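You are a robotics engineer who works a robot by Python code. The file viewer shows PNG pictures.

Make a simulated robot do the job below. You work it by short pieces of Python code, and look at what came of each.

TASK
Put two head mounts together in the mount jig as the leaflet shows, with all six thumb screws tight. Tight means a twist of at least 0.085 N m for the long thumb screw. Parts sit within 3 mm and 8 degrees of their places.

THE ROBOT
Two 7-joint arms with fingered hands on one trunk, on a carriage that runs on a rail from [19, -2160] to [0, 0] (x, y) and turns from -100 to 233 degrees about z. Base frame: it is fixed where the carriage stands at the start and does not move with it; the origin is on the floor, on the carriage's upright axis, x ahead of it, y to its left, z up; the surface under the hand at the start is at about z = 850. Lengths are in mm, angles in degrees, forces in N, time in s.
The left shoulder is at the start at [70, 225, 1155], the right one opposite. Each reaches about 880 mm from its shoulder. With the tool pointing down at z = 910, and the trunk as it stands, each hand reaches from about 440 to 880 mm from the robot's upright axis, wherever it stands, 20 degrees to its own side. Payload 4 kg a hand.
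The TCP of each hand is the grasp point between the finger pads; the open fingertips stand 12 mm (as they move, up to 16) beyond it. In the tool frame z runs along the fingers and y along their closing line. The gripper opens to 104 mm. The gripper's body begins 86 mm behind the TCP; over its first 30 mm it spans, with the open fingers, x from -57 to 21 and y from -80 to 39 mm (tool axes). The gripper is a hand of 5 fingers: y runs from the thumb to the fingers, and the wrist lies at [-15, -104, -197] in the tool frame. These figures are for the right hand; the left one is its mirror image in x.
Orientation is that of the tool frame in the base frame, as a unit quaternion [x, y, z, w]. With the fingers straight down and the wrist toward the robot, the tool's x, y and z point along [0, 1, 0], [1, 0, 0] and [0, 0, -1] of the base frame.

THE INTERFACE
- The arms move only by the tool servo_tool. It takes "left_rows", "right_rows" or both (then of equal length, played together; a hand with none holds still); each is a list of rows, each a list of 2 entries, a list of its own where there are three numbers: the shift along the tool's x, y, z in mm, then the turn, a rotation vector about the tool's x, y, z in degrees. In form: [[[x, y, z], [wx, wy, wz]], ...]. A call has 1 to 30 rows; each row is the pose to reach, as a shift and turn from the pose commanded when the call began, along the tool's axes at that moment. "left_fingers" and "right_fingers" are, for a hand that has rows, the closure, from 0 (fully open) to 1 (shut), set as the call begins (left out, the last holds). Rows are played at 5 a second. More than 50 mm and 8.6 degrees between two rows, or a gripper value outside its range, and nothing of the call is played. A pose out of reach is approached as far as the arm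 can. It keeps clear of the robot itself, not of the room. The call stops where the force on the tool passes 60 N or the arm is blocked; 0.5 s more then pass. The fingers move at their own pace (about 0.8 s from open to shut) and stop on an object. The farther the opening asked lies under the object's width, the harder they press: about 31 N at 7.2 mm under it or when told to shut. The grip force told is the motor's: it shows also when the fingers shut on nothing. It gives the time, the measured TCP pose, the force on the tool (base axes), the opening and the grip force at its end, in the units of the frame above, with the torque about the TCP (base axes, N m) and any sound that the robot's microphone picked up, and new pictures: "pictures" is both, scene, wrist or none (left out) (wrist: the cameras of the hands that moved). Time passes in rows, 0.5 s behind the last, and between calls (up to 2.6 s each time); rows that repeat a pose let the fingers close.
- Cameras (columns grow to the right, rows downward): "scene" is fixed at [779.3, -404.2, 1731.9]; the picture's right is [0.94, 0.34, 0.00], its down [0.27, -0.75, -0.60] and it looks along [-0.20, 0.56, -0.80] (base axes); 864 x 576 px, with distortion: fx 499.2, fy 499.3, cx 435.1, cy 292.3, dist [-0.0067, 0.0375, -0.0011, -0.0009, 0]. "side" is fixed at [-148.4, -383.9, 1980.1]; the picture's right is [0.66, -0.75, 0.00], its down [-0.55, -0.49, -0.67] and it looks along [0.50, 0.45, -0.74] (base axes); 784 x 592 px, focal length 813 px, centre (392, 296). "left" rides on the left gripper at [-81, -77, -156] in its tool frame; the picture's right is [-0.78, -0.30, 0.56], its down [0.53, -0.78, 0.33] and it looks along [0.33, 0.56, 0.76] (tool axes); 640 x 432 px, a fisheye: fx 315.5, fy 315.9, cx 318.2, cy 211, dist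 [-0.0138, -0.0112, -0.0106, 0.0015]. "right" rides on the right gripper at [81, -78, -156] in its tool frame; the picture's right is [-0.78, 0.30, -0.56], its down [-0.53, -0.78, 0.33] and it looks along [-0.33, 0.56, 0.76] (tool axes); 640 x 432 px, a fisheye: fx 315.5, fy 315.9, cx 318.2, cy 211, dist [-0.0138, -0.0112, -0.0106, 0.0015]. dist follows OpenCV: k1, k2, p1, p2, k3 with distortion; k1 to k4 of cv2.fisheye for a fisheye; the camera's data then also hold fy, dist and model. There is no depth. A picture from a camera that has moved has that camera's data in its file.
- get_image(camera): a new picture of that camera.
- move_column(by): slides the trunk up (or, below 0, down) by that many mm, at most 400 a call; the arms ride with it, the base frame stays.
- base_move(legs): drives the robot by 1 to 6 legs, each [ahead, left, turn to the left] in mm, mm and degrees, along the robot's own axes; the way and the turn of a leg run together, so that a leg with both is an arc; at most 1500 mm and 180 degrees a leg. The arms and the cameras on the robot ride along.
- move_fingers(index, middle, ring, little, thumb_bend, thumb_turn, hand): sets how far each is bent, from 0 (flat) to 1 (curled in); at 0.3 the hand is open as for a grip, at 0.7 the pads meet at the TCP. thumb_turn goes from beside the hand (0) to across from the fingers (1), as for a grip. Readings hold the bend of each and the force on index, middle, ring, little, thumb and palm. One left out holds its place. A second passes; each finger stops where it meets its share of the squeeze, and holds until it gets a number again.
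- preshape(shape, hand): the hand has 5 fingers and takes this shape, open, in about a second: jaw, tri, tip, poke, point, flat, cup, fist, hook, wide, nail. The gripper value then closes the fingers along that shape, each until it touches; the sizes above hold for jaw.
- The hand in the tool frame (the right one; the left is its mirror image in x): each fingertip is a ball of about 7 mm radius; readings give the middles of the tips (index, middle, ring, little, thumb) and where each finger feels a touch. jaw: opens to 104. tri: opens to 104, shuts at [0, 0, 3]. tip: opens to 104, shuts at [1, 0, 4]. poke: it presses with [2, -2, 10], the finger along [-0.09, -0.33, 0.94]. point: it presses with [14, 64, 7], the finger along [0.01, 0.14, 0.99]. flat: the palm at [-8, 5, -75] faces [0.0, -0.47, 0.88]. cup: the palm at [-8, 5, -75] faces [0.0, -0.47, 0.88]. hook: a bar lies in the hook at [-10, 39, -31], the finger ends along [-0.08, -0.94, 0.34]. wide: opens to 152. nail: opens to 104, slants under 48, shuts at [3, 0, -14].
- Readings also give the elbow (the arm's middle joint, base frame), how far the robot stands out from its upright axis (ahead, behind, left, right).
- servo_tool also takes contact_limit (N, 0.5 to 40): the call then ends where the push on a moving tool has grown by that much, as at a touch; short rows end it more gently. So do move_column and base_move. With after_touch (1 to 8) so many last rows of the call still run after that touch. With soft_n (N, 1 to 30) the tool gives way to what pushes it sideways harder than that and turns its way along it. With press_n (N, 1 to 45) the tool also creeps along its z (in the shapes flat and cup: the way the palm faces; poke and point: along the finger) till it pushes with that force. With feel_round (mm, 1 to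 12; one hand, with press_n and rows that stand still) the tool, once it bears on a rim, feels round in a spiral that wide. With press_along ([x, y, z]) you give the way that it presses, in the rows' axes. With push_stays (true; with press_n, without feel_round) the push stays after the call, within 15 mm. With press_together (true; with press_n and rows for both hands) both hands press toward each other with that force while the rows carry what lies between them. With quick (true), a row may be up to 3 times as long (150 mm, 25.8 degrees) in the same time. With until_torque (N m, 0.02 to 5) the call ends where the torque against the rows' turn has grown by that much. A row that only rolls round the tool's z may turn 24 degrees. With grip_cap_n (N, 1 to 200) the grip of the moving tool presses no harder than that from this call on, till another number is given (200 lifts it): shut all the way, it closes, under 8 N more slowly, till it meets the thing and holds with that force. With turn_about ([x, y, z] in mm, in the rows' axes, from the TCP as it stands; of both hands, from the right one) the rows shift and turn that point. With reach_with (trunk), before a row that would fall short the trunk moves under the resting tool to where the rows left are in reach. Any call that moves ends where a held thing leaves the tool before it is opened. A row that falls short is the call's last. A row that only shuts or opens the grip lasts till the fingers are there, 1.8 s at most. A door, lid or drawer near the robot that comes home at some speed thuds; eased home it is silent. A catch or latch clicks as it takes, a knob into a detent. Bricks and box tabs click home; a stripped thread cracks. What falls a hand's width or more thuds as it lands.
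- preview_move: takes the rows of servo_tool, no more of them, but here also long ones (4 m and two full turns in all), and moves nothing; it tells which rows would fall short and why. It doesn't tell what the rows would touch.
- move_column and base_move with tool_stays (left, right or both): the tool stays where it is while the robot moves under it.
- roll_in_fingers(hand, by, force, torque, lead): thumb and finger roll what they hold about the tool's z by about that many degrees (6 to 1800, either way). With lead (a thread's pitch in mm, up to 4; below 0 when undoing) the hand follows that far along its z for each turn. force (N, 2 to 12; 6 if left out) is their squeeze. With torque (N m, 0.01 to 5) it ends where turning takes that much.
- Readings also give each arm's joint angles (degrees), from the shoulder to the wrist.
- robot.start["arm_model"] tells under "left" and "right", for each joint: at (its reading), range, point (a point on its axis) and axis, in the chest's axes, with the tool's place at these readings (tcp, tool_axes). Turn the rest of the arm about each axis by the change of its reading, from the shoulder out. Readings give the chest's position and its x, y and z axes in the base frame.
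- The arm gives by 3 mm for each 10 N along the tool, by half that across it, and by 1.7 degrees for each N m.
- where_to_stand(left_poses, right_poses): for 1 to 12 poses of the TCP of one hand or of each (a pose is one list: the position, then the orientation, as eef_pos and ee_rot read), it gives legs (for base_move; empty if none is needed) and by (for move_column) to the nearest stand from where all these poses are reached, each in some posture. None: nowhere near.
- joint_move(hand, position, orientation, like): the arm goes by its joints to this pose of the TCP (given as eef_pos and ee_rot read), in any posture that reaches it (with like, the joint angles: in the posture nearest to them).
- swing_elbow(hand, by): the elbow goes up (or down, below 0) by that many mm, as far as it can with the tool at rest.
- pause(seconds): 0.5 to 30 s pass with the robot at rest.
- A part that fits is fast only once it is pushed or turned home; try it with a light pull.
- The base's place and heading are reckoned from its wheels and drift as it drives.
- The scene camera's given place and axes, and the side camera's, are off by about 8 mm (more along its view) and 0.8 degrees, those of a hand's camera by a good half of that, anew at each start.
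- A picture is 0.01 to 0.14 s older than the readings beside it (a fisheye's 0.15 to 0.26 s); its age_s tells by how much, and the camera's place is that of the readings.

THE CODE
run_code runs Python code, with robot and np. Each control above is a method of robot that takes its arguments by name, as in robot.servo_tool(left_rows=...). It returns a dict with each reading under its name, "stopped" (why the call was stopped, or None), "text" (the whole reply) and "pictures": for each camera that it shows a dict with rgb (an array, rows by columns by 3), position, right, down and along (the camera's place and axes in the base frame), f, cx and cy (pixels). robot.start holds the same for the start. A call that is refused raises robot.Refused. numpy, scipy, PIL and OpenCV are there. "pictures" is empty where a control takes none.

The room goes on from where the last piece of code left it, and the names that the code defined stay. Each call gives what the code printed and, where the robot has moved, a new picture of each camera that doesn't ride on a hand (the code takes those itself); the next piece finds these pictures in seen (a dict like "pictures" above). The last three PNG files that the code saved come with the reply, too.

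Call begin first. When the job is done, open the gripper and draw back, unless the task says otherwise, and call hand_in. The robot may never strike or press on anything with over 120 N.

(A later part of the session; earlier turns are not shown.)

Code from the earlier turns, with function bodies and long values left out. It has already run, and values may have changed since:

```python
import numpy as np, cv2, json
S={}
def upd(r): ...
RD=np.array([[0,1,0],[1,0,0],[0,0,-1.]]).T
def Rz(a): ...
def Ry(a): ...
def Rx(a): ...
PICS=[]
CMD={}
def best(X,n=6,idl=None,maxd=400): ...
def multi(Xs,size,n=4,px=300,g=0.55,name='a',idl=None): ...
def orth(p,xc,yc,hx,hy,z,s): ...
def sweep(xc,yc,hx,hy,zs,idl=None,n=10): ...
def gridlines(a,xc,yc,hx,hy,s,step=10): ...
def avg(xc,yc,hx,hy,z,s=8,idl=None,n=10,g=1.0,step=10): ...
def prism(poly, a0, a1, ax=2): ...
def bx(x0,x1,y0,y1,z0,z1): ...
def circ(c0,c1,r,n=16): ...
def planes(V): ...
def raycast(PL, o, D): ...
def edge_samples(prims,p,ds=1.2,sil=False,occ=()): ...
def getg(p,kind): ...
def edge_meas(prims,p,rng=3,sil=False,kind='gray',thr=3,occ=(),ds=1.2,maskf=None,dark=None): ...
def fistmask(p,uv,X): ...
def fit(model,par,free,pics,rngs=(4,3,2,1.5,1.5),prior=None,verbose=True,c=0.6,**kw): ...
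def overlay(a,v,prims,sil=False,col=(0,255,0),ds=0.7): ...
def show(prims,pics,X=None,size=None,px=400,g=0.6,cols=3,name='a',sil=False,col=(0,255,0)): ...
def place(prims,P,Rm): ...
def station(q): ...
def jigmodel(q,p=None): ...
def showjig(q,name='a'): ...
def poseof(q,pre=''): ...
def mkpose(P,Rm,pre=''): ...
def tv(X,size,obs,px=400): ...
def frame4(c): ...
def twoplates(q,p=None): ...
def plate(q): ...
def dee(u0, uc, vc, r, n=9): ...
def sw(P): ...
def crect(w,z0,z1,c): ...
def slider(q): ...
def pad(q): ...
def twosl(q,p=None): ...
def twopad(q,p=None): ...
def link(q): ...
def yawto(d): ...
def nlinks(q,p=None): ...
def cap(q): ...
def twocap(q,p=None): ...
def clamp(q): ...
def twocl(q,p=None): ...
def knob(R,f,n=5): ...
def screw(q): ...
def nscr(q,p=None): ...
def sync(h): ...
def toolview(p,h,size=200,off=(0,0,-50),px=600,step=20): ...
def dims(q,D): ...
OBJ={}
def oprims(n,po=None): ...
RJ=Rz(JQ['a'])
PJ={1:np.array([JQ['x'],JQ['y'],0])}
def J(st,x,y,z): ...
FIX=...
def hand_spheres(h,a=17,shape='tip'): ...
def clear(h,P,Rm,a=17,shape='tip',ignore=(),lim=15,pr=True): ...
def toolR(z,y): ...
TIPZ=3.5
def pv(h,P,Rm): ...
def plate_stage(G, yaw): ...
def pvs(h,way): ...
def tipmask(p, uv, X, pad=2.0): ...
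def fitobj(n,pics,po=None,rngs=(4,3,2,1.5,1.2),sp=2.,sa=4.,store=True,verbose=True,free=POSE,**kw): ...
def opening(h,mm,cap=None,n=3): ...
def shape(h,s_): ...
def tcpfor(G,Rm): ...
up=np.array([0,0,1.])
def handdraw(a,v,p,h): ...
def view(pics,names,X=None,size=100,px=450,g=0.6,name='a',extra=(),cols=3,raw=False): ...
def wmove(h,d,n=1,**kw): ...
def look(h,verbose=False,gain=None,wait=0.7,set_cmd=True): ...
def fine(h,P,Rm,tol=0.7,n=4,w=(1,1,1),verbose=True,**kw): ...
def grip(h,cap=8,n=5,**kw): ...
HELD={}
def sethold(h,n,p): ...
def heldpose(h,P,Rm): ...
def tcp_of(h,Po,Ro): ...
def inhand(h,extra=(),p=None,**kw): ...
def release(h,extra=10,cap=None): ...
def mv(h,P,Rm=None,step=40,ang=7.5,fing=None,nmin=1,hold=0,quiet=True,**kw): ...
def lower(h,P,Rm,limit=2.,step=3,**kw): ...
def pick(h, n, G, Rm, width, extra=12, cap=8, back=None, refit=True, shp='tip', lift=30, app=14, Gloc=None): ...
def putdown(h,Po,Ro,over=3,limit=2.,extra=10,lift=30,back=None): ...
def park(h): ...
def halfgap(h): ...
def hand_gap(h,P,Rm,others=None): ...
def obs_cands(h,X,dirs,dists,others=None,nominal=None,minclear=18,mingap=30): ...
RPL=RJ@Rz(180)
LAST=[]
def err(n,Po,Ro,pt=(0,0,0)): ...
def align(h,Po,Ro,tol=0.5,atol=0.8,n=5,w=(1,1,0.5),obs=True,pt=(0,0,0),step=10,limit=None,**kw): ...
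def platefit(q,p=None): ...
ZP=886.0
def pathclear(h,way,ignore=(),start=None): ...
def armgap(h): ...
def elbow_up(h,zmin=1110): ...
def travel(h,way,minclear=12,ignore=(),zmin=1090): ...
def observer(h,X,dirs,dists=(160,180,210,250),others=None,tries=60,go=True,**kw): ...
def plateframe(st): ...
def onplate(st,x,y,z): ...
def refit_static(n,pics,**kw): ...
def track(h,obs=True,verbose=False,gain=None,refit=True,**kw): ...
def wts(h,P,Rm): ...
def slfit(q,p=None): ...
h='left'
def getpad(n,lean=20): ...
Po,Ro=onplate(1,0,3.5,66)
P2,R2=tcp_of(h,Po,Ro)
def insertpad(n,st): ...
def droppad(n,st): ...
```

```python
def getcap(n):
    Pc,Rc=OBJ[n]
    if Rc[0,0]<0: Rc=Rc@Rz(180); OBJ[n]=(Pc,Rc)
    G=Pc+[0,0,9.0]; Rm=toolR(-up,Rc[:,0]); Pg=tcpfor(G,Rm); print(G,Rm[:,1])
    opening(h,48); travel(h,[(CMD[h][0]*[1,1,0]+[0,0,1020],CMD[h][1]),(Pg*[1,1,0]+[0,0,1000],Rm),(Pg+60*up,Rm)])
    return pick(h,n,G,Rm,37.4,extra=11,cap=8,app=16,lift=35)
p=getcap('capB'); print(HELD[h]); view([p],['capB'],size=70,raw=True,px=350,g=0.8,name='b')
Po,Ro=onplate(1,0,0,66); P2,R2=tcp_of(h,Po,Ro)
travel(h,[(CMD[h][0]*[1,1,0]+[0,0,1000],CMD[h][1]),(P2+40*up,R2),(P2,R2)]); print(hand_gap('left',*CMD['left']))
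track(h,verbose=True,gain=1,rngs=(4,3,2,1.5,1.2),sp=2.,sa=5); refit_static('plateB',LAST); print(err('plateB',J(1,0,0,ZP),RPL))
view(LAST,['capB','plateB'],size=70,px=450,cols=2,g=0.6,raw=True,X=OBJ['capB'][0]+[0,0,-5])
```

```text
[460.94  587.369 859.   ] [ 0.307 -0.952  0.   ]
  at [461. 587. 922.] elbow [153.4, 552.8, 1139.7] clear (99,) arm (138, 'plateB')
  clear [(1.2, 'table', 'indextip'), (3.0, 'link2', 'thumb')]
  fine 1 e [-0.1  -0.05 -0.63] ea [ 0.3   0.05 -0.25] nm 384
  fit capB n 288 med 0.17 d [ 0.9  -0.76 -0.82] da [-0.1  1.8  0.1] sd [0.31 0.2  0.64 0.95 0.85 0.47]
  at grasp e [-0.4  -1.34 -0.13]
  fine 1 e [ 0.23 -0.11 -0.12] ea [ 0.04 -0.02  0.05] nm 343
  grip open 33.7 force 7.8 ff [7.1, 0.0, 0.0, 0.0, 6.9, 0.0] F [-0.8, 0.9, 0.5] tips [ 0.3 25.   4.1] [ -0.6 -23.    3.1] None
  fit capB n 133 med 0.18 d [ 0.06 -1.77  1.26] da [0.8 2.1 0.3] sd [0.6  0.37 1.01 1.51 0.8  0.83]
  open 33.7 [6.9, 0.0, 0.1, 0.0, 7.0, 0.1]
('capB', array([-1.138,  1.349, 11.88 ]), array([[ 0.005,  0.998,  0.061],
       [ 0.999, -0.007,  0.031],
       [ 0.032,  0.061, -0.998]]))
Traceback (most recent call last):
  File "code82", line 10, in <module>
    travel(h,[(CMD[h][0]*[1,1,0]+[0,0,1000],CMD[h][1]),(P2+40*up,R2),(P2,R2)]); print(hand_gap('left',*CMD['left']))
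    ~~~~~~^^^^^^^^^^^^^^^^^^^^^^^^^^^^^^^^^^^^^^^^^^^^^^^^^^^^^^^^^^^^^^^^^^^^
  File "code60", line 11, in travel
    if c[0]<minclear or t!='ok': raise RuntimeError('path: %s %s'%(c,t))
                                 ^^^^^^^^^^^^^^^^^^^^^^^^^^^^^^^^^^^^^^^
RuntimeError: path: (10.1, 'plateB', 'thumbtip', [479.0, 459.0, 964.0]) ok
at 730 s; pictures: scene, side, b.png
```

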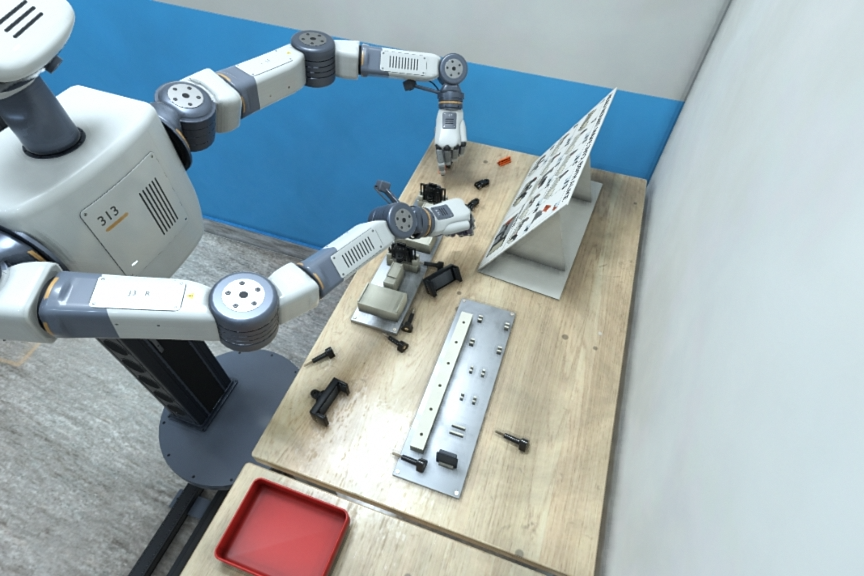

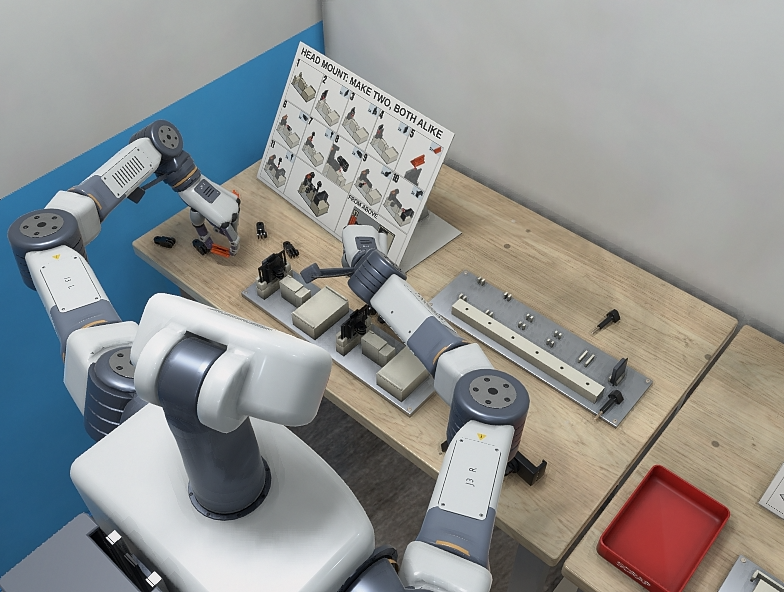

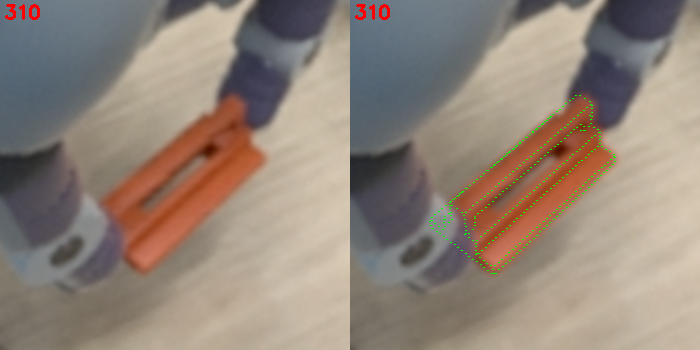

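```python
_fitobj=fitobj
def pick(h,n,G,Rm,width,extra=12,cap=8,back=None,refit=True,shp='tip',lift=30,app=14):
    back=-Rm[:,2] if back is None else np.array(back,float)
    if S[h+'_shape']!=shp: shape(h,shp)
    opening(h,width+extra); P0,R0_=OBJ[n]; Pg=tcpfor(G,Rm); clear(h,Pg,Rm,(width+extra)/2+7.5,shp,ignore=[n],lim=8)
    mv(h,Pg+40*back,Rm); p1=look(h,gain=1); p2=fine(h,Pg+app*back,Rm,tol=0.9,n=3,step=15)
    if refit: fitobj(n,[p1,p2],sp=1.0,sa=2.,free=['x','y','rz'])
    P1,R1=OBJ[n]; Pg=Pg+(P1+R1@R0_.T@(np.array(G)-P0)-G)*[1,1,0]
    r=mv(h,Pg,Rm,step=4,contact_limit=3); p=look(h,gain=1 if r['stopped'] else None); e=p['Pt']-Pg; print('  at grasp e',np.round(e,2))
    if np.linalg.norm(e[:2])>0.8 or abs(e[2])>1.0: p=fine(h,Pg+[0,0,max(0,e[2]) if r['stopped'] else 0],Rm,tol=0.8,n=3,contact_limit=3)
    grip(h,cap); p=look(h); sethold(h,n,p)
    if lift: wmove(h,[0,0,8],2); wmove(h,[0,0,lift-8]); p=inhand(h,sp=1.,sa=3.); print('  open',S[h+'_opening'],S[h+'_finger forces'])
    return p
Po,Ro=onplate(1,0,0,71); P2,R2=tcp_of(h,Po,Ro); print(hand_gap(h,P2,R2),hand_gap(h,P2-22*up,R2))
travel(h,[(CMD[h][0]*[1,1,0]+[0,0,1000],CMD[h][1]),(P2+35*up,R2),(P2,R2)])
track(h,verbose=True,gain=1,rngs=(4,3,2,1.5,1.2),sp=2.,sa=5); refit_static('plateB',LAST); print(err('plateB',J(1,0,0,ZP),RPL))
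view(LAST,['capB','plateB'],size=70,px=450,cols=2,g=0.6,raw=True,X=OBJ['capB'][0]+[0,0,-5])
```

```text
58.43979747095365 44.24789443596204
  at [479. 459. 969.] elbow [66.6, 565.0, 1174.6] clear (15.1, 'plateB', 'thumbtip') arm (157, 'plateA')
  fit capB n 200 med 0.15 d [-0.65 -0.81  0.91] da [-1.5 -1.9 -0.6] sd [0.13 0.12 0.12 1.   0.51 0.61]
  fit plateB n 649 med 0.26 d [ 0.06 -0.39  0.35] da [-0.3  0.   1. ] sd [0.06 0.11 0.12 0.2  0.17 0.15]
(array([0.07 , 0.134, 0.05 ]), array([ 0.248, -0.233,  0.844]))
at 736 s; pictures: scene, side, a.png
```

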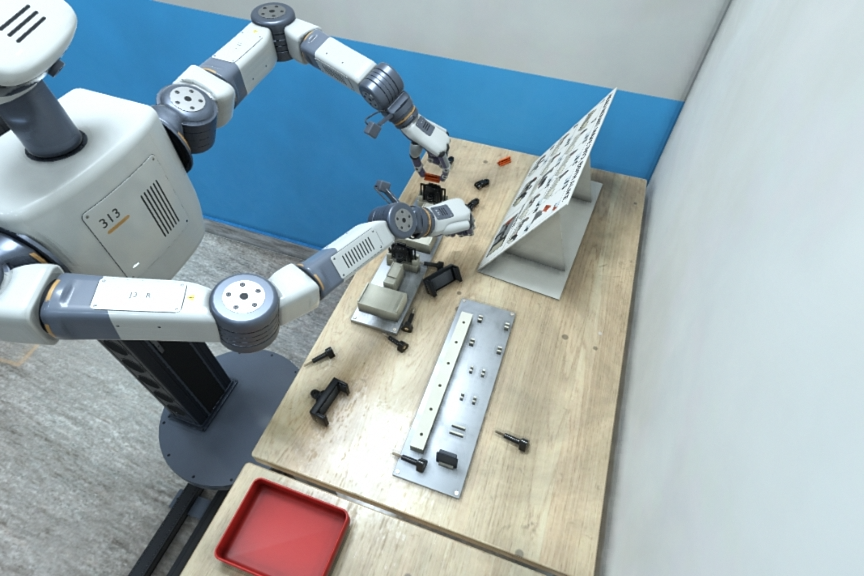

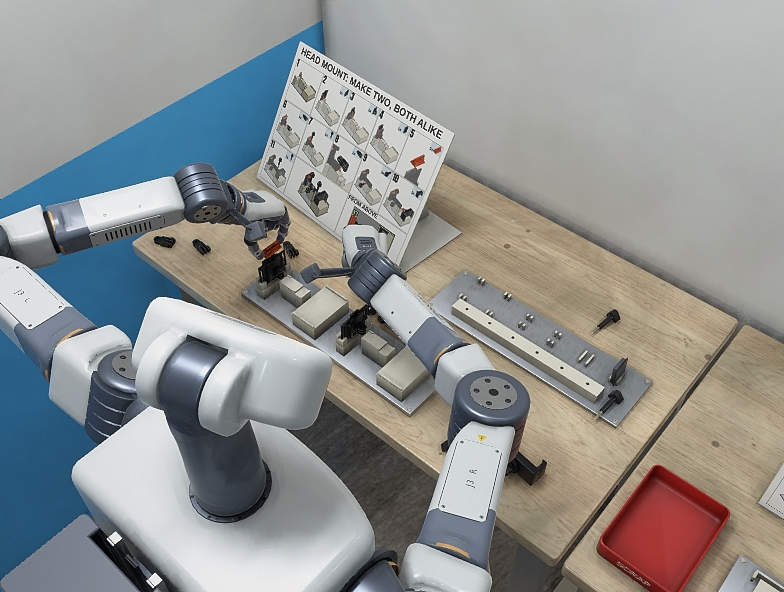

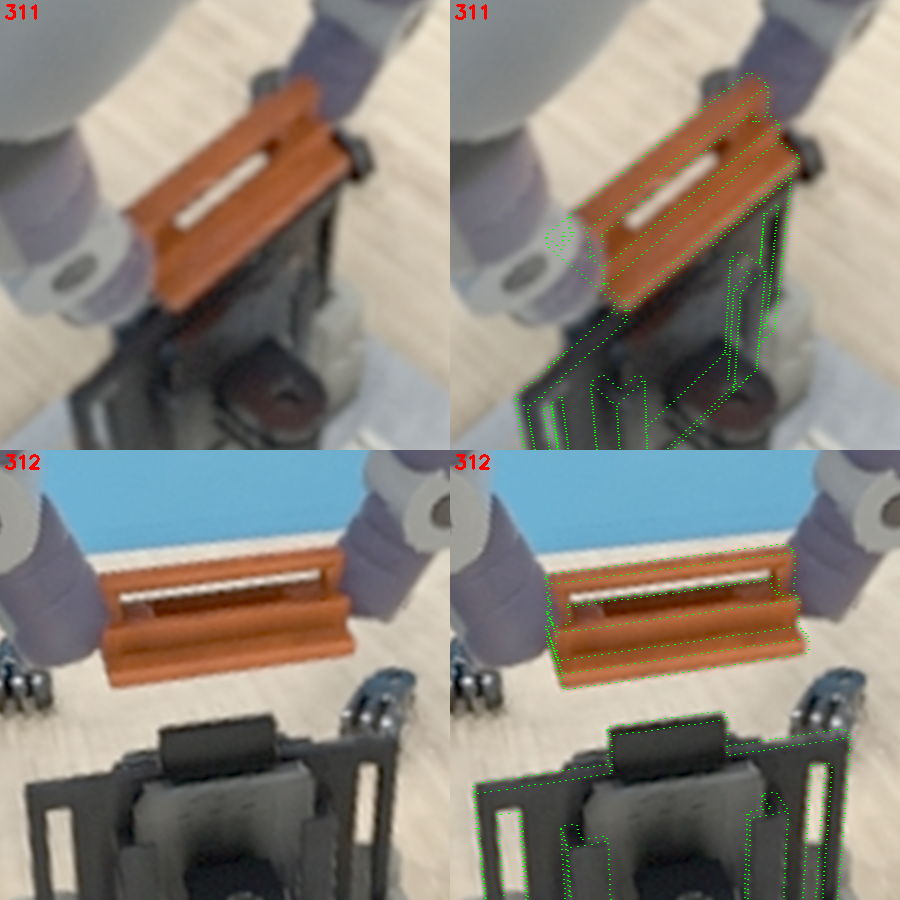

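```python
refit_static('plateB',LAST+[PICS[303],PICS[304]]); print(err('plateB',J(1,0,0,ZP),RPL))
align(h,*onplate(1,0,0,59),tol=0.4,atol=1.5,n=5,step=4)
ok=align(h,*onplate(1,0,0,53),n=1,limit=2.5,step=1)
if ok: ok=align(h,*onplate(1,0,0,48),n=1,limit=4,step=1)
print(S['text'][-300:] if 'sound' in S['text'] else 'no sound'); print(err('capB',*onplate(1,0,0,49.5)))
view(LAST,['capB','plateB'],size=70,px=450,cols=2,g=0.6,raw=True,X=OBJ['capB'][0]+[0,0,-2])
```

```text
fit plateB n 1161 med 0.25 d [-0.01  0.19 -0.2 ] da [ 0.1  0.  -0.4] sd [0.03 0.06 0.06 0.13 0.12 0.12]
(array([ 0.04 ,  0.367, -0.146]), array([ 0.344, -0.189,  0.481]))
  align 0 e [-0.04  1.58 -0.16] ea [-0.1 -0.2  1.2] F [0.6, 0.0, 0.1]
  align 1 e [-0.65  0.73 -0.45] ea [-0.9 -0.2 -0.3] F [0.8, 0.2, -0.4]
  align 2 e [-0.57  0.12 -0.24] ea [ 0.3 -0.2 -0.6] F [0.7, 0.5, -0.1]
  align 3 e [ 0.07  0.96 -0.53] ea [ 0.2  0.2 -0.2] F [-0.1, -0.9, -0.5]
  align 4 e [-0.8   0.51  0.5 ] ea [ 0.2  0.  -0.2] F [0.1, 0.1, 1.1]
  align 0 e [-0.36  0.04  0.18] ea [-0.1 -0.1  0.1] F [0.1, -0.1, -0.1]
  align 0 e [-0.59 -0.44  2.44] ea [ 0.2  0.7 -0.6] F [-0.4, 0.0, 2.0]
no sound
(array([-0.585, -0.429,  0.939]), array([ 0.239,  0.652, -0.634]))
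at 751 s; pictures: scene, side, a.png
```

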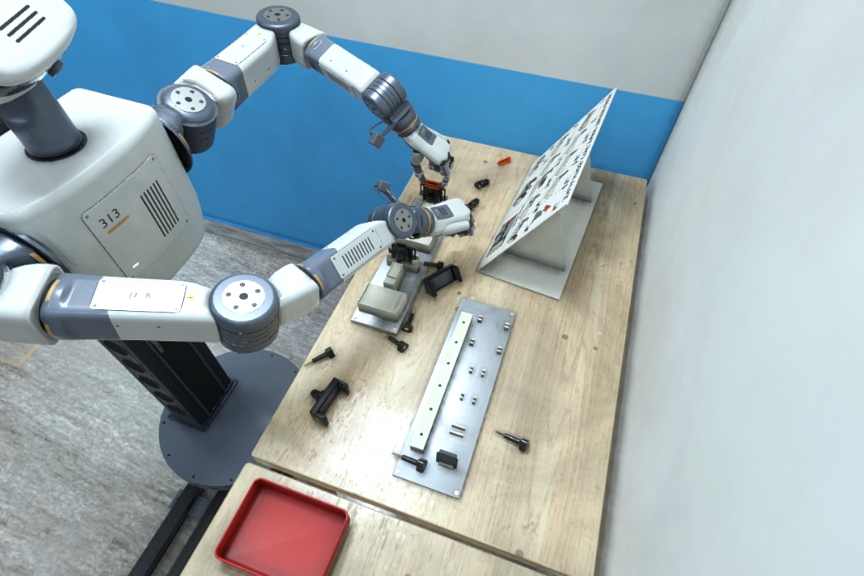

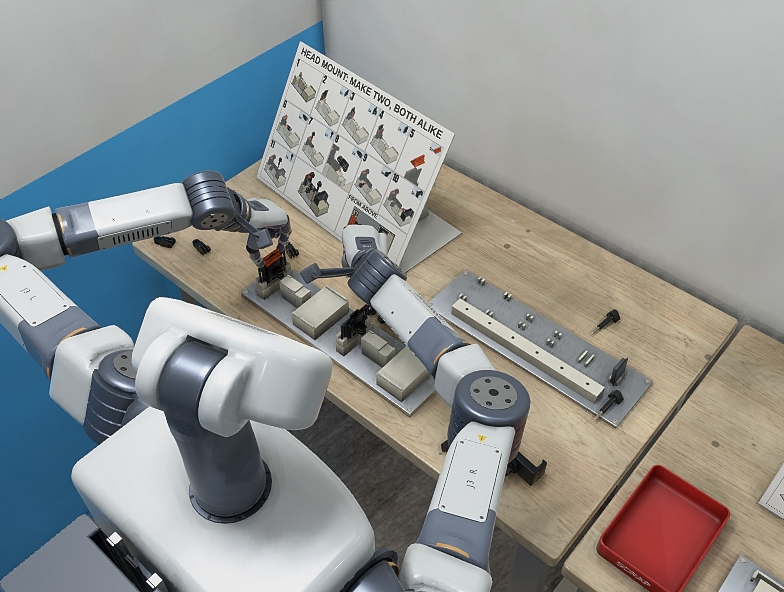

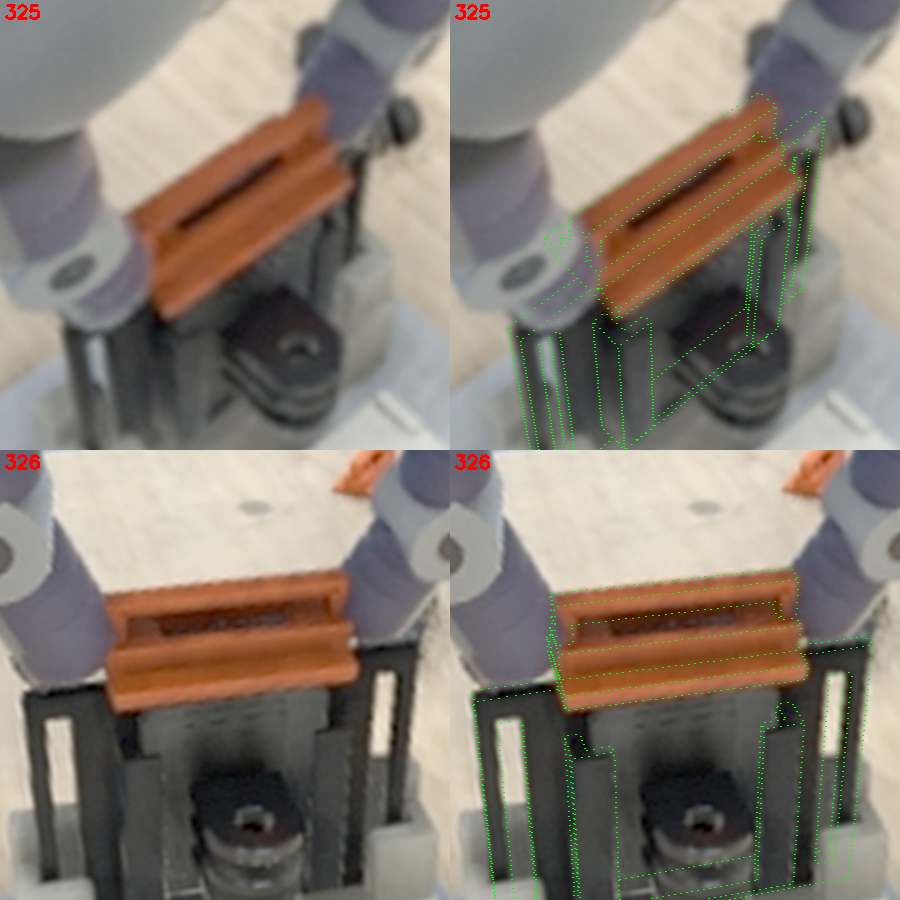

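```python
def sounds(r=None):
    t=(r or S)['text']; return [l for l in t.split('\n') if any(w in l.lower() for w in('sound','click','thud','crack','heard'))]
def presscap(n,st,F=8):
    pn='plateB' if st==1 else 'plateA'
    release(h,8); wmove(h,[0,0,20],3); opening(h,8); pl=look(h); pr_=look('right'); fitobj(n,[pl,pr_],rngs=(2,1.5,1.2),sp=1,sa=2); refit_static(pn,[pl,pr_]); print('before',err(n,*onplate(st,0,0,49.5)))
    Pc,Rc=OBJ[n]; Rm=toolR(-up,Rc[:,0]); Pt=Pc+Rc@[0,0,13.7]+(7.3+TIPZ)*up
    fine(h,Pt+4*up,Rm,tol=0.6,w=(0.5,1,0.3))
    r=mv(h,Pt-6*up,Rm,step=0.7,contact_limit=F); print(sounds(r),S[h+'_finger forces']); p=look(h,gain=1); print('pressed to',p['Pt']-Pt,S[h+'_wrist_force'])
    wmove(h,[0,0,25],3); opening(h,45); pl=look(h); pr_=look('right'); fitobj(n,[pl,pr_],rngs=(2,1.5,1.2),sp=1,sa=2); refit_static(pn,[pl,pr_]); print('after',err(n,*onplate(st,0,0,49.5)),err(pn,J(st,0,0,ZP),RPL))
    view([pl,pr_],[n,pn],size=70,px=450,cols=2,g=0.6,raw=True,X=OBJ[n][0]+[0,0,-2])
presscap('capB',1)
```

```text
fit capB n 288 med 0.22 d [ 0.16  0.51 -0.42] da [-1.8 -1.3 -0.4] sd [0.09 0.15 0.15 0.91 0.5  0.53]
  fit plateB n 588 med 0.27 d [-0.31 -0.18  0.06] da [0.2 0.2 0.2] sd [0.06 0.11 0.14 0.19 0.18 0.17]
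before (array([-0.04 ,  0.1  ,  0.461]), array([-1.749, -0.934, -1.22 ]))
  fine 3 e [-0.71  0.36  0.12] ea [ 0.16 -0.   -0.07] nm 519
  [resync] err 7.0 mm 0.5 deg pos [480.2 460.  961.3] F [0.3, -0.2, -0.2] T [-0.01, -0.02, -0.03] stopped in row 14 (left hand): the force on the tool changed by as much as was asked; the commanded 
['heard: snap'] [0.0, 0.1, 0.1, 0.0, 0.0, 0.0]
pressed to [0.298 0.455 1.268] [-0.1, -0.8, 2.8]
  fit capB n 326 med 0.25 d [-0.03 -0.42  0.3 ] da [-2.1 -0.2 -0.3] sd [0.08 0.14 0.14 0.87 0.45 0.49]
  fit plateB n 593 med 0.26 d [-0.01 -0.27  0.19] da [-0.4 -0.1 -0. ] sd [0.06 0.1  0.13 0.21 0.19 0.15]
after (array([-0.009, -0.449,  0.576]), array([-3.387, -1.003, -1.432])) (array([-0.345, -0.202,  0.1  ]), array([ 0.096, -0.06 ,  0.665]))
at 769 s; pictures: scene, side, a.png
```

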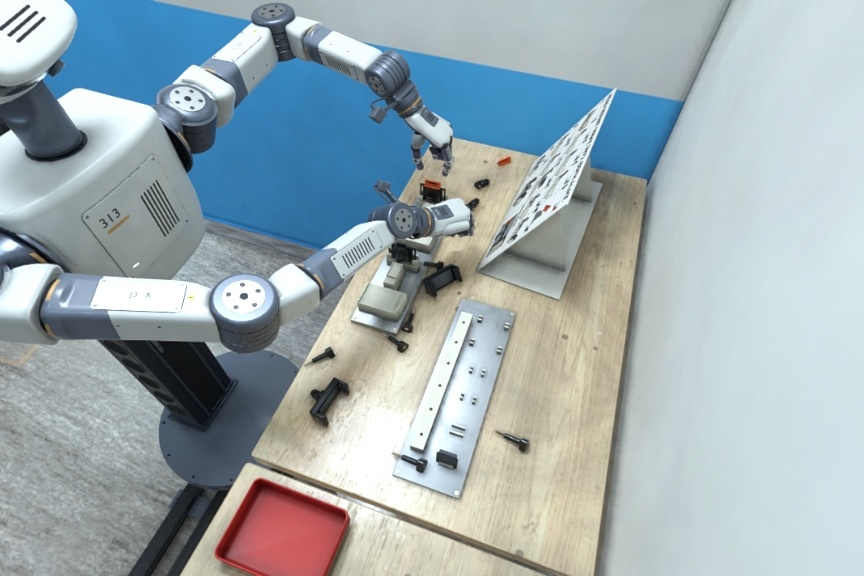

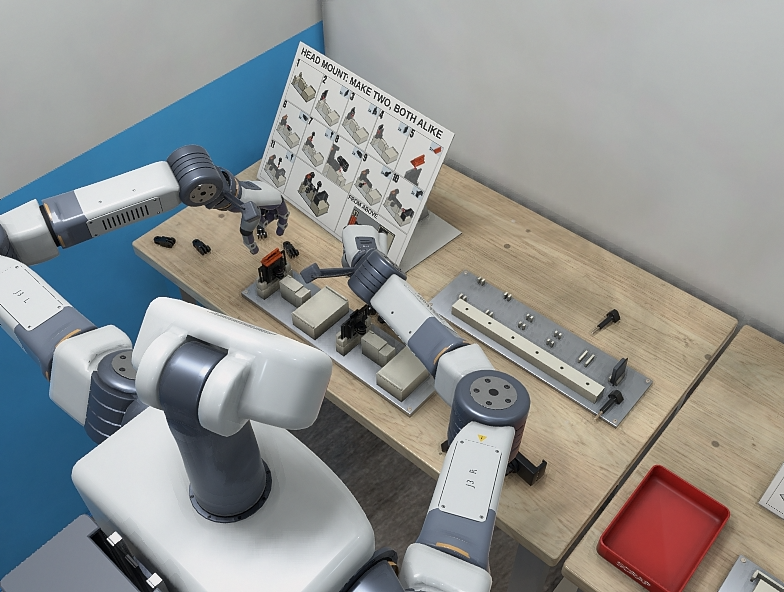

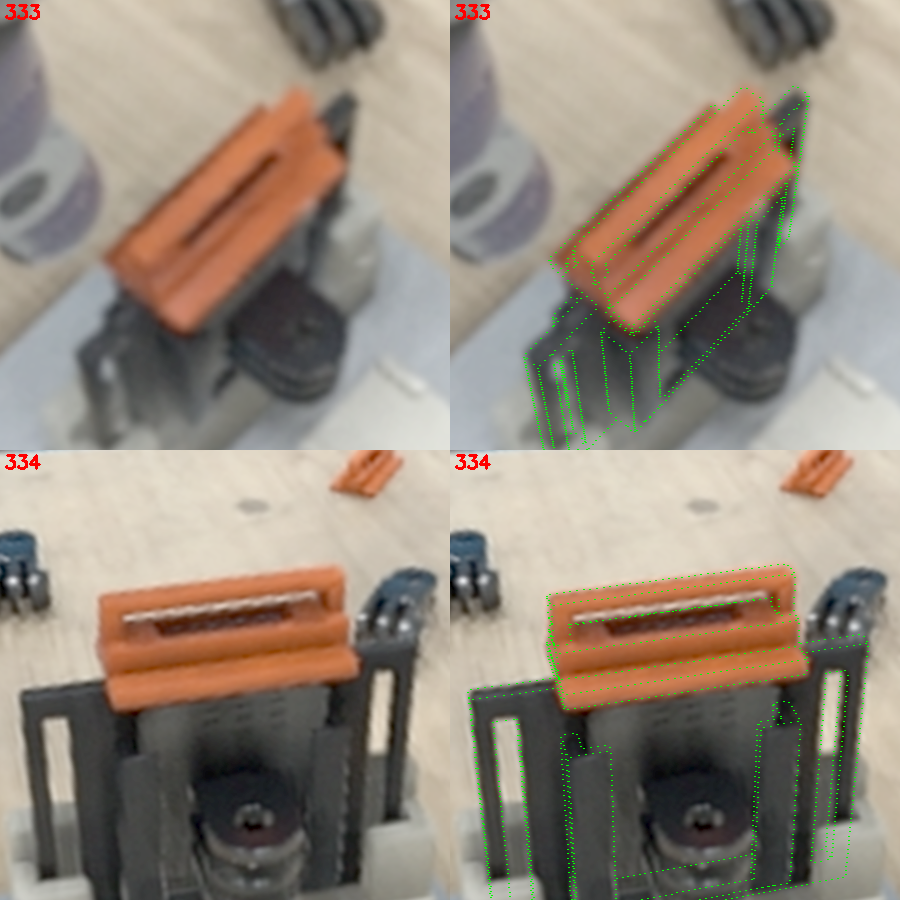

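```python
ZA=911.0; Y1=-16.3; Y2=Y1-28; Y3=Y2-28
def linkgrasp(Pl,Rl,lean,yl=-14.2,zl=2.3):
    Rm=Rl@Rx(lean)@RD; return Pl+Rl@[0,yl,zl],Rm
for lean in(15,25,35):
    G,Rm=linkgrasp(J(1,0,Y1,ZA),RJ,lean); print('lean',lean); clear(h,tcpfor(G,Rm),Rm,18,lim=20)
    for k in range(4):
        G,Rm=linkgrasp(*OBJ['link%d'%k],lean); print(k,pv(h,tcpfor(G,Rm),Rm)[:60],end=' '); clear(h,tcpfor(G,Rm),Rm,20,ignore=['link%d'%k,'table'],lim=20)
def endgrasp(Pl,Rl,th):
    Rm=Rl@Ry(-th)@Rz(-90)@RD; return Pl+Rl@[0,-14,0.6],Rm
for k in range(4):
    G,Rm=endgrasp(*OBJ['link%d'%k],55); print('end',k,pv(h,tcpfor(G,Rm),Rm)[:60],end=' '); clear(h,tcpfor(G,Rm),Rm,34,ignore=['link%d'%k],lim=20)
```

```text
lean 15
  clear [(0.5, 'jig', 'indextip'), (3.8, 'capB', 'ring'), (7.9, 'plateB', 'ring'), (8.6, 'sliderB', 'indextip'), (15.9, 'padA', 'ring')]
0 ok   clear []
1 ok   clear [(13.6, 'padA', 'thumb'), (13.8, 'capB', 'thumb'), (15.9, 'jig', 'thumb'), (16.9, 'plateB', 'thumb')]
2 ok   clear []
3 ok   clear []
lean 25
  clear [(0.5, 'jig', 'indextip'), (8.6, 'sliderB', 'indextip'), (9.6, 'capB', 'ring'), (12.3, 'plateB', 'ring'), (17.8, 'padA', 'ring')]
0 ok   clear []
1 ok   clear [(-1.6, 'capB', 'thumb'), (-0.6, 'padA', 'thumb'), (4.5, 'plateB', 'thumb'), (8.9, 'sliderB', 'thumb'), (12.0, 'jig', 'thumb')]
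2 ok   clear []
3 ok   clear []
lean 35
  clear [(0.6, 'jig', 'indextip'), (8.5, 'sliderB', 'indextip'), (13.6, 'capB', 'ring'), (15.3, 'plateB', 'thumbtip')]
0 ok   clear [(17.8, 'link1', 'index')]
1 ok   clear [(-15.6, 'capB', 'thumb'), (-10.2, 'padA', 'thumb'), (-8.7, 'plateB', 'thumb'), (-5.6, 'sliderB', 'thumb'), (3.0, 'jig', 'thumb')]
2 ok   clear []
3 ok   clear []
end 0 left hand would fall short: row 8, 9 (row 8: the arm is stre   clear [(0.7, 'table', 'indextip'), (18.7, 'capA', 'thumb')]
end 1 ok   clear [(0.3, 'table', 'indextip'), (0.5, 'jig', 'index'), (2.9, 'link0', 'thumb'), (3.9, 'link2', 'cam'), (9.1, 'plateB', 'index'), (9.4, 'padA', 'index')]
end 2 left hand would fall short: row 7, 8 (row 7: joint 3, 5 at i   clear [(0.0, 'link3', 'thumb'), (0.6, 'table', 'indextip')]
end 3 ok   clear [(0.1, 'table', 'indextip'), (14.0, 'link2', 'index')]
at 769 s; pictures: scene, side
```

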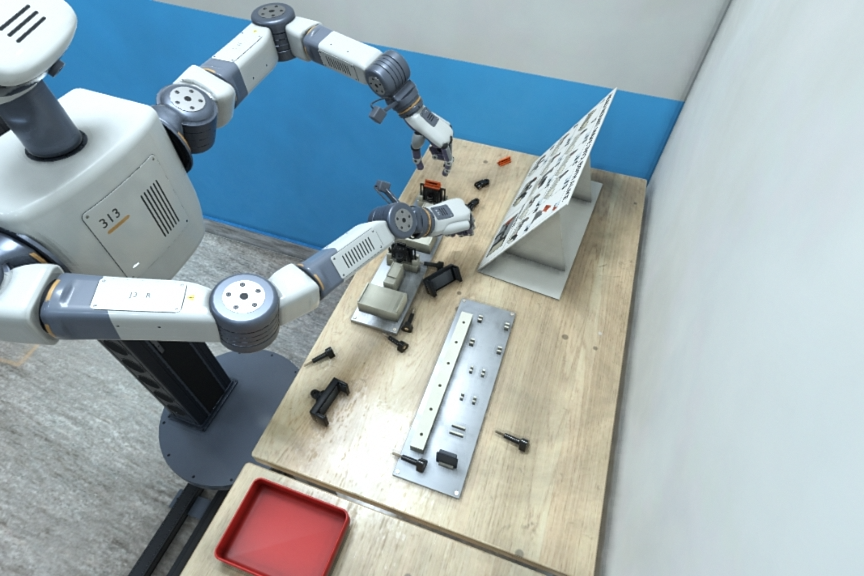

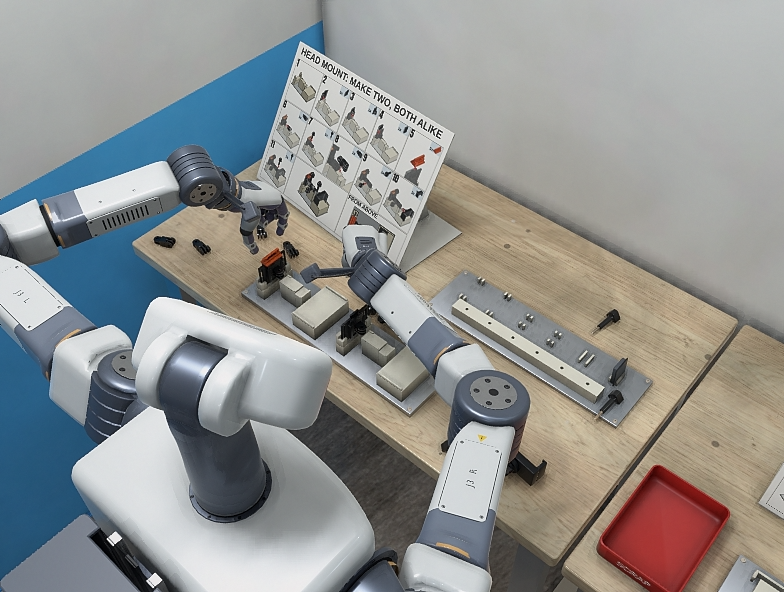

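```python
def getlink(n,lean=25):
    G,Rm=linkgrasp(*OBJ[n],lean); Pg=tcpfor(G,Rm); opening(h,26)
    travel(h,[(CMD[h][0]*[1,1,0]+[0,0,1020],CMD[h][1]),(Pg*[1,1,0]+[0,0,1020],Rm),(Pg+60*up,Rm)])
    return pick(h,n,G,Rm,15,extra=11,cap=8,app=16,lift=35,back=up)
p=getlink('link0'); print(HELD[h]); view([p],['link0'],size=70,raw=True,px=350,g=0.5,name='b')
P2,R2=tcp_of(h,J(1,15,50,985),RJ); print(hand_gap(h,P2,R2))
travel(h,[(CMD[h][0]*[1,1,0]+[0,0,1000],CMD[h][1]),(P2,R2)])
track(h,verbose=True,gain=1,rngs=(3,2,1.5,1.2),sp=1.,sa=3); print(HELD[h])
view(LAST,['link0'],size=60,px=400,cols=2,g=0.5,raw=True)
```

```text
at [568. 597. 923.] elbow [126.1, 557.6, 1136.8] clear (99,) arm (112, 'plateB')
  clear [(2.0, 'table', 'indextip')]
  fine 1 e [-0.19 -0.51  0.47] ea [ 0.04 -0.15  0.02] nm 545
  fit link0 n 308 med 0.16 d [ 0.  -0.2  0. ] da [ 0.   0.  -0.4] sd [0.09 0.08 0.3 ]
  at grasp e [ 0.14 -1.02 -0.73]
  fine 1 e [-0.11 -0.02 -0.63] ea [ 0.04 -0.18  0.03] nm 478
  grip open 14.2 force 8.6 ff [6.4, 0.0, 0.1, 0.0, 6.4, 0.0] F [0.0, 0.3, 0.9] tips [-0.9 14.   3.9] [  0.1 -10.9   2.3] None
  fit link0 n 79 med 0.11 d [ 0.43 -1.16  0.41] da [0.4 1.4 0.3] sd [0.69 0.32 0.55 1.52 1.17 1.05]
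  open 13.7 [6.1, 0.1, 0.1, 0.0, 6.0, 0.1]
('link0', array([11.671,  1.115, 10.795]), array([[-0.012,  0.901,  0.433],
       [ 1.   ,  0.001,  0.027],
       [ 0.023,  0.433, -0.901]]))
23.753814098732875
  at [494. 494. 990.] elbow [99.0, 564.5, 1161.0] clear (30.8, 'capB', 'indextip') arm (168, 'capB')
  fit link0 n 179 med 0.16 d [-0.09 -0.46 -0.03] da [-1.2  0.  -0.7] sd [0.17 0.27 0.14 0.45 0.84 0.63]
('link0', array([11.126,  1.178, 10.906]), array([[-0.023,  0.892,  0.452],
       [ 1.   ,  0.012,  0.027],
       [ 0.019,  0.453, -0.892]]))
at 790 s; pictures: scene, side, b.png, a.png
```

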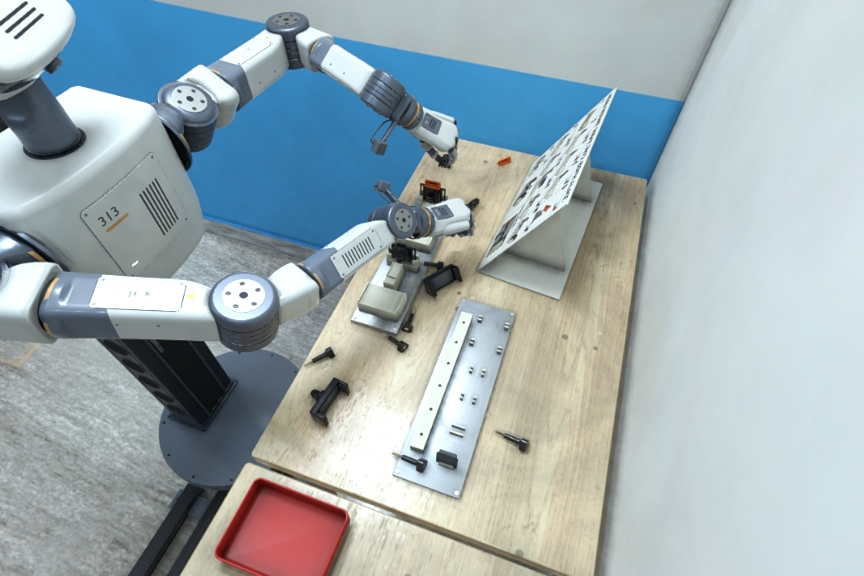

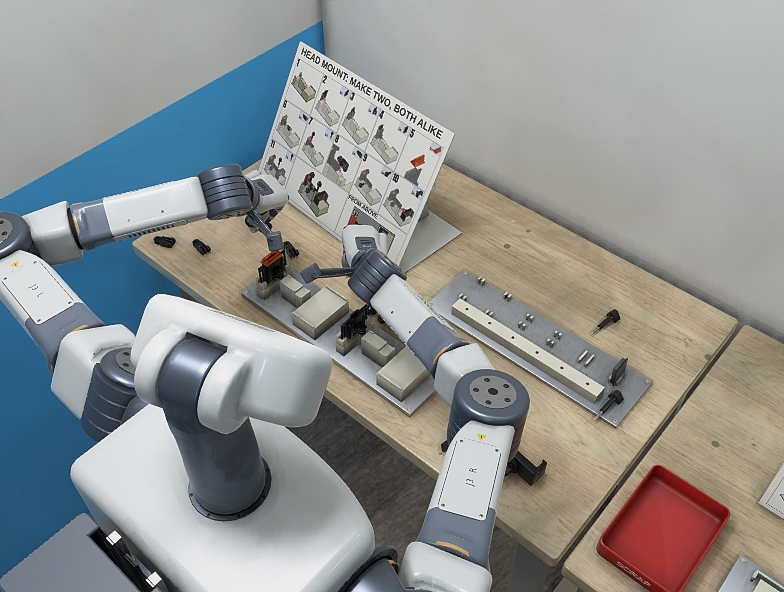

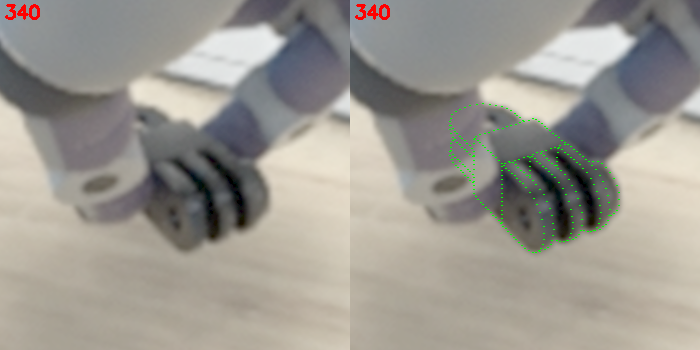

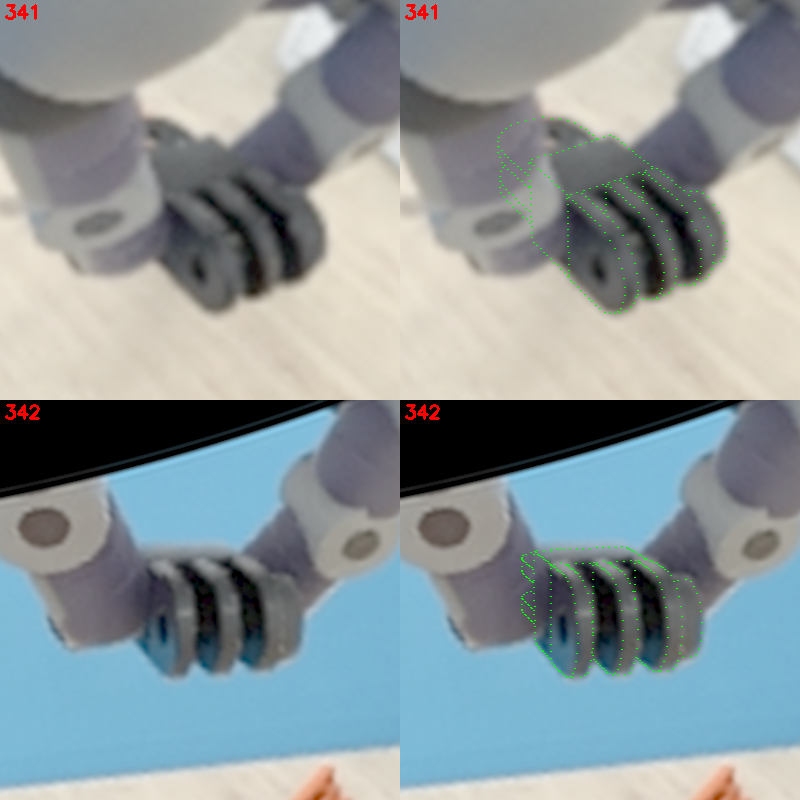

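```python
def withdraw(h):
    P,Rm=CMD[h]; mv(h,P+[0,-25 if h=='right' else 25,max(60,1020-P[2])]); 
    if h=='right' and P[1]>100: mv(h,[540,60,1060],RD)
    elbow_up(h); park(h)
pR=LAST[1]; withdraw('right')
P2,R2=tcp_of(h,J(1,0,Y1-22,ZA+30),RJ)
travel(h,[(P2+55*up,R2),(P2,R2)],minclear=10)
p=track(h,obs=False,refit=False,gain=1)
occ1=FIX['jig']+oprims('plateB')+oprims('capB')+oprims('link0')
OBJ['sliderB']=onplate(1,0,-1.8,9.4)
fitobj('sliderB',[p,pR,PICS[334],PICS[333]],rngs=(1.5,1.2,1.2),sp=.5,sa=1.,sil=False,thr=2,dark=None,occ=occ1)
Ps,Rs=OBJ['sliderB']; print('hole',RJ.T@(Ps+Rs@[0,-14.5,15.55]-PJ[1]),err('sliderB',J(1,0,0,0),RJ)[1])
view([p,pR],['sliderB','link0'],size=70,px=450,cols=2,g=0.45,raw=True,X=J(1,0,-22,918))
```

```text
at [480. 406. 946.] elbow [145.1, 553.6, 1127.2] clear (22.1, 'sliderB', 'indextip') arm (99, 'link0')
  fit sliderB n 788 med 0.42 d [-0.11 -1.    0.42] da [-0.5 -0.1 -1.4] sd [0.06 0.13 0.13 0.37 0.32 0.51]
hole [ -0.377 -17.572 911.469] [-0.402 -0.138 -0.688]
at 799 s; pictures: scene, side, a.png
```

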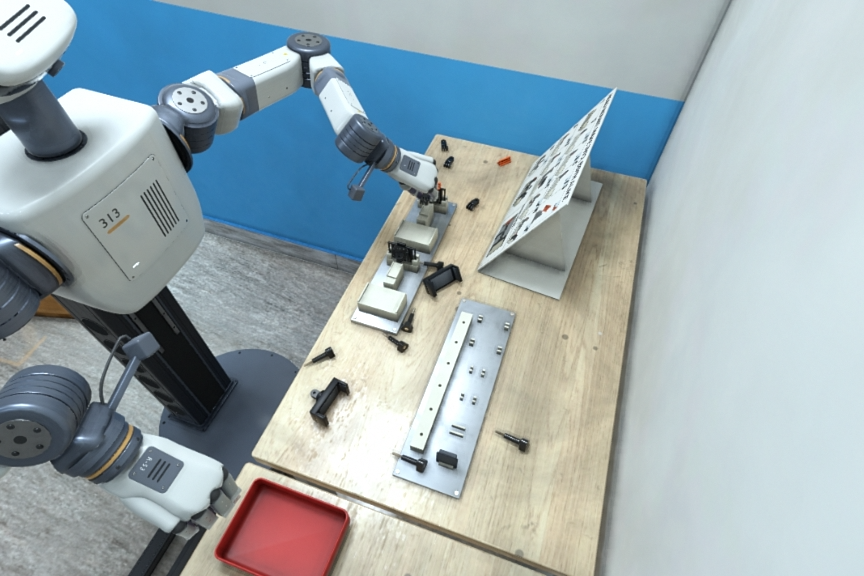

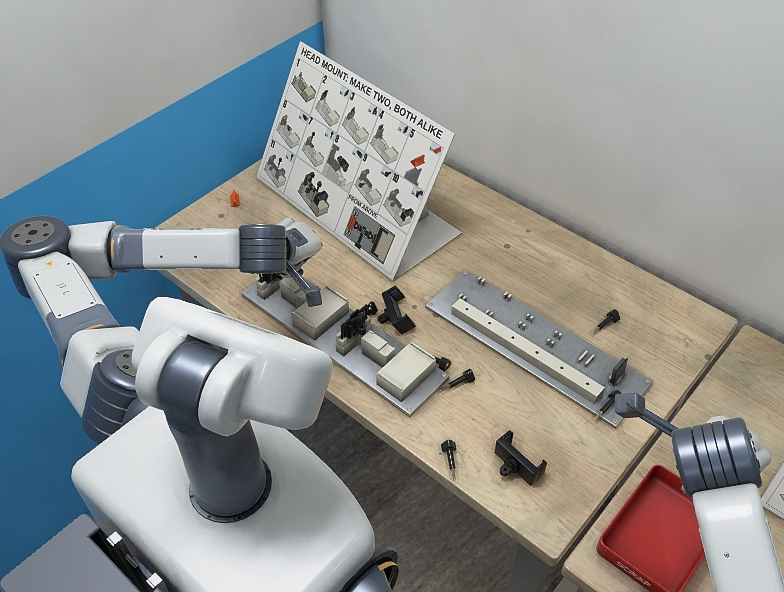

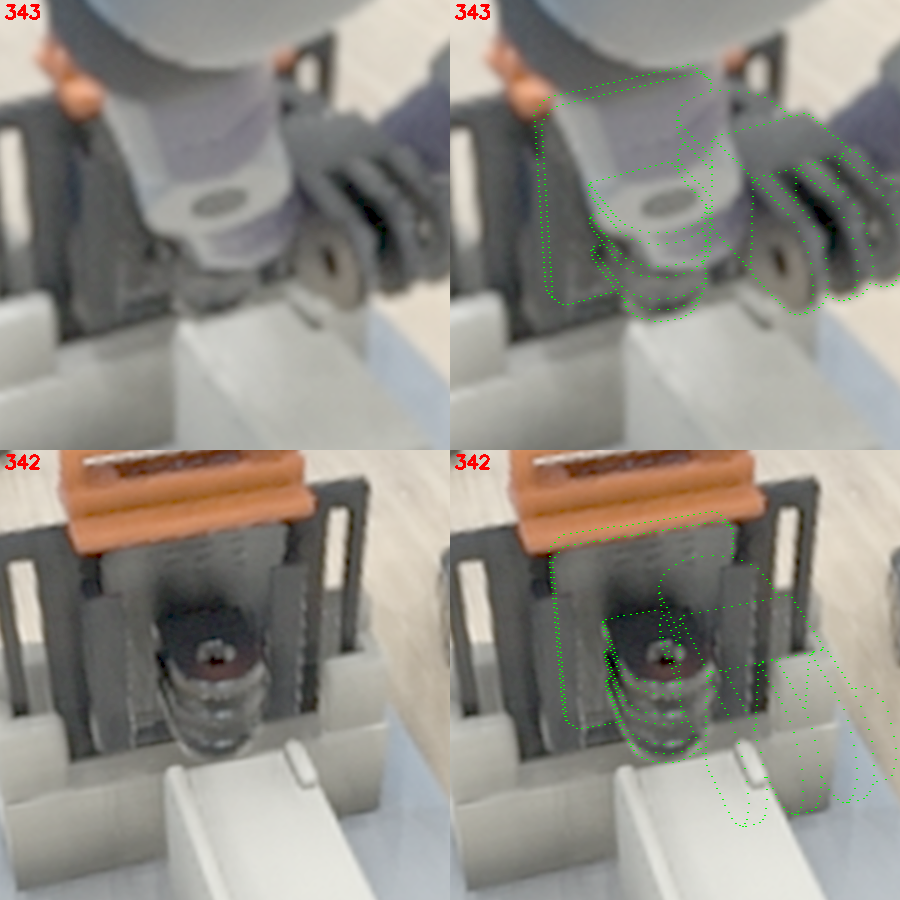

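```python
def meanF(h,t=1.0):
    r=upd(robot.pause(seconds=t)); return np.array(S[h+'_wrist_force'])
align(h,J(1,-0.2,-35,ZA+4.5),RJ,tol=0.5,n=4,obs=False,refit=False,step=6)
F0=meanF(h); print('F0',F0)
for dz in(2,1,0.3,-0.4,-1.0):
    align(h,J(1,-0.2,-35,ZA+dz),RJ,n=1,obs=False,refit=False,step=1); F=meanF(h)-F0; print('   z',OBJ['link0'][0][2].round(2),'F',F)
    if F[2]>1.0: break
view(LAST,['sliderB','link0'],size=70,px=450,cols=2,g=0.45,raw=True,X=J(1,0,-35,912),extra=FIX['jig'][7:11])
```

```text
align 0 e [ 0.4  -0.52 -0.46] ea [ 0.1 -0.2  0.1] F [0.5, -0.1, -0.1]
  align 1 e [ 0.37 -0.52 -0.41] ea [ 0.1 -0.2  0.1] F [0.1, -0.8, 0.6]
  align 2 e [ 0.25 -0.64 -0.54] ea [-0.1  0.3  0.1] F [-0.9, 0.0, 0.4]
  align 3 e [ 0.21 -0.6  -0.56] ea [-0.1  0.3  0.1] F [-0.8, 0.8, -0.7]
F0 [ 0.  -0.6 -0.1]
  align 0 e [ 0.   -0.69  0.17] ea [ 0.1 -0.2  0.1] F [-0.1, -0.3, 1.0]
   z 913.17 F [0.6 0.7 0.1]
  align 0 e [-0.28  0.43  0.31] ea [ 0.1 -0.2  0.1] F [-0.7, -0.6, -0.1]
   z 912.31 F [-0.3  0.5  1.5]
at 810 s; pictures: scene, side, a.png
```

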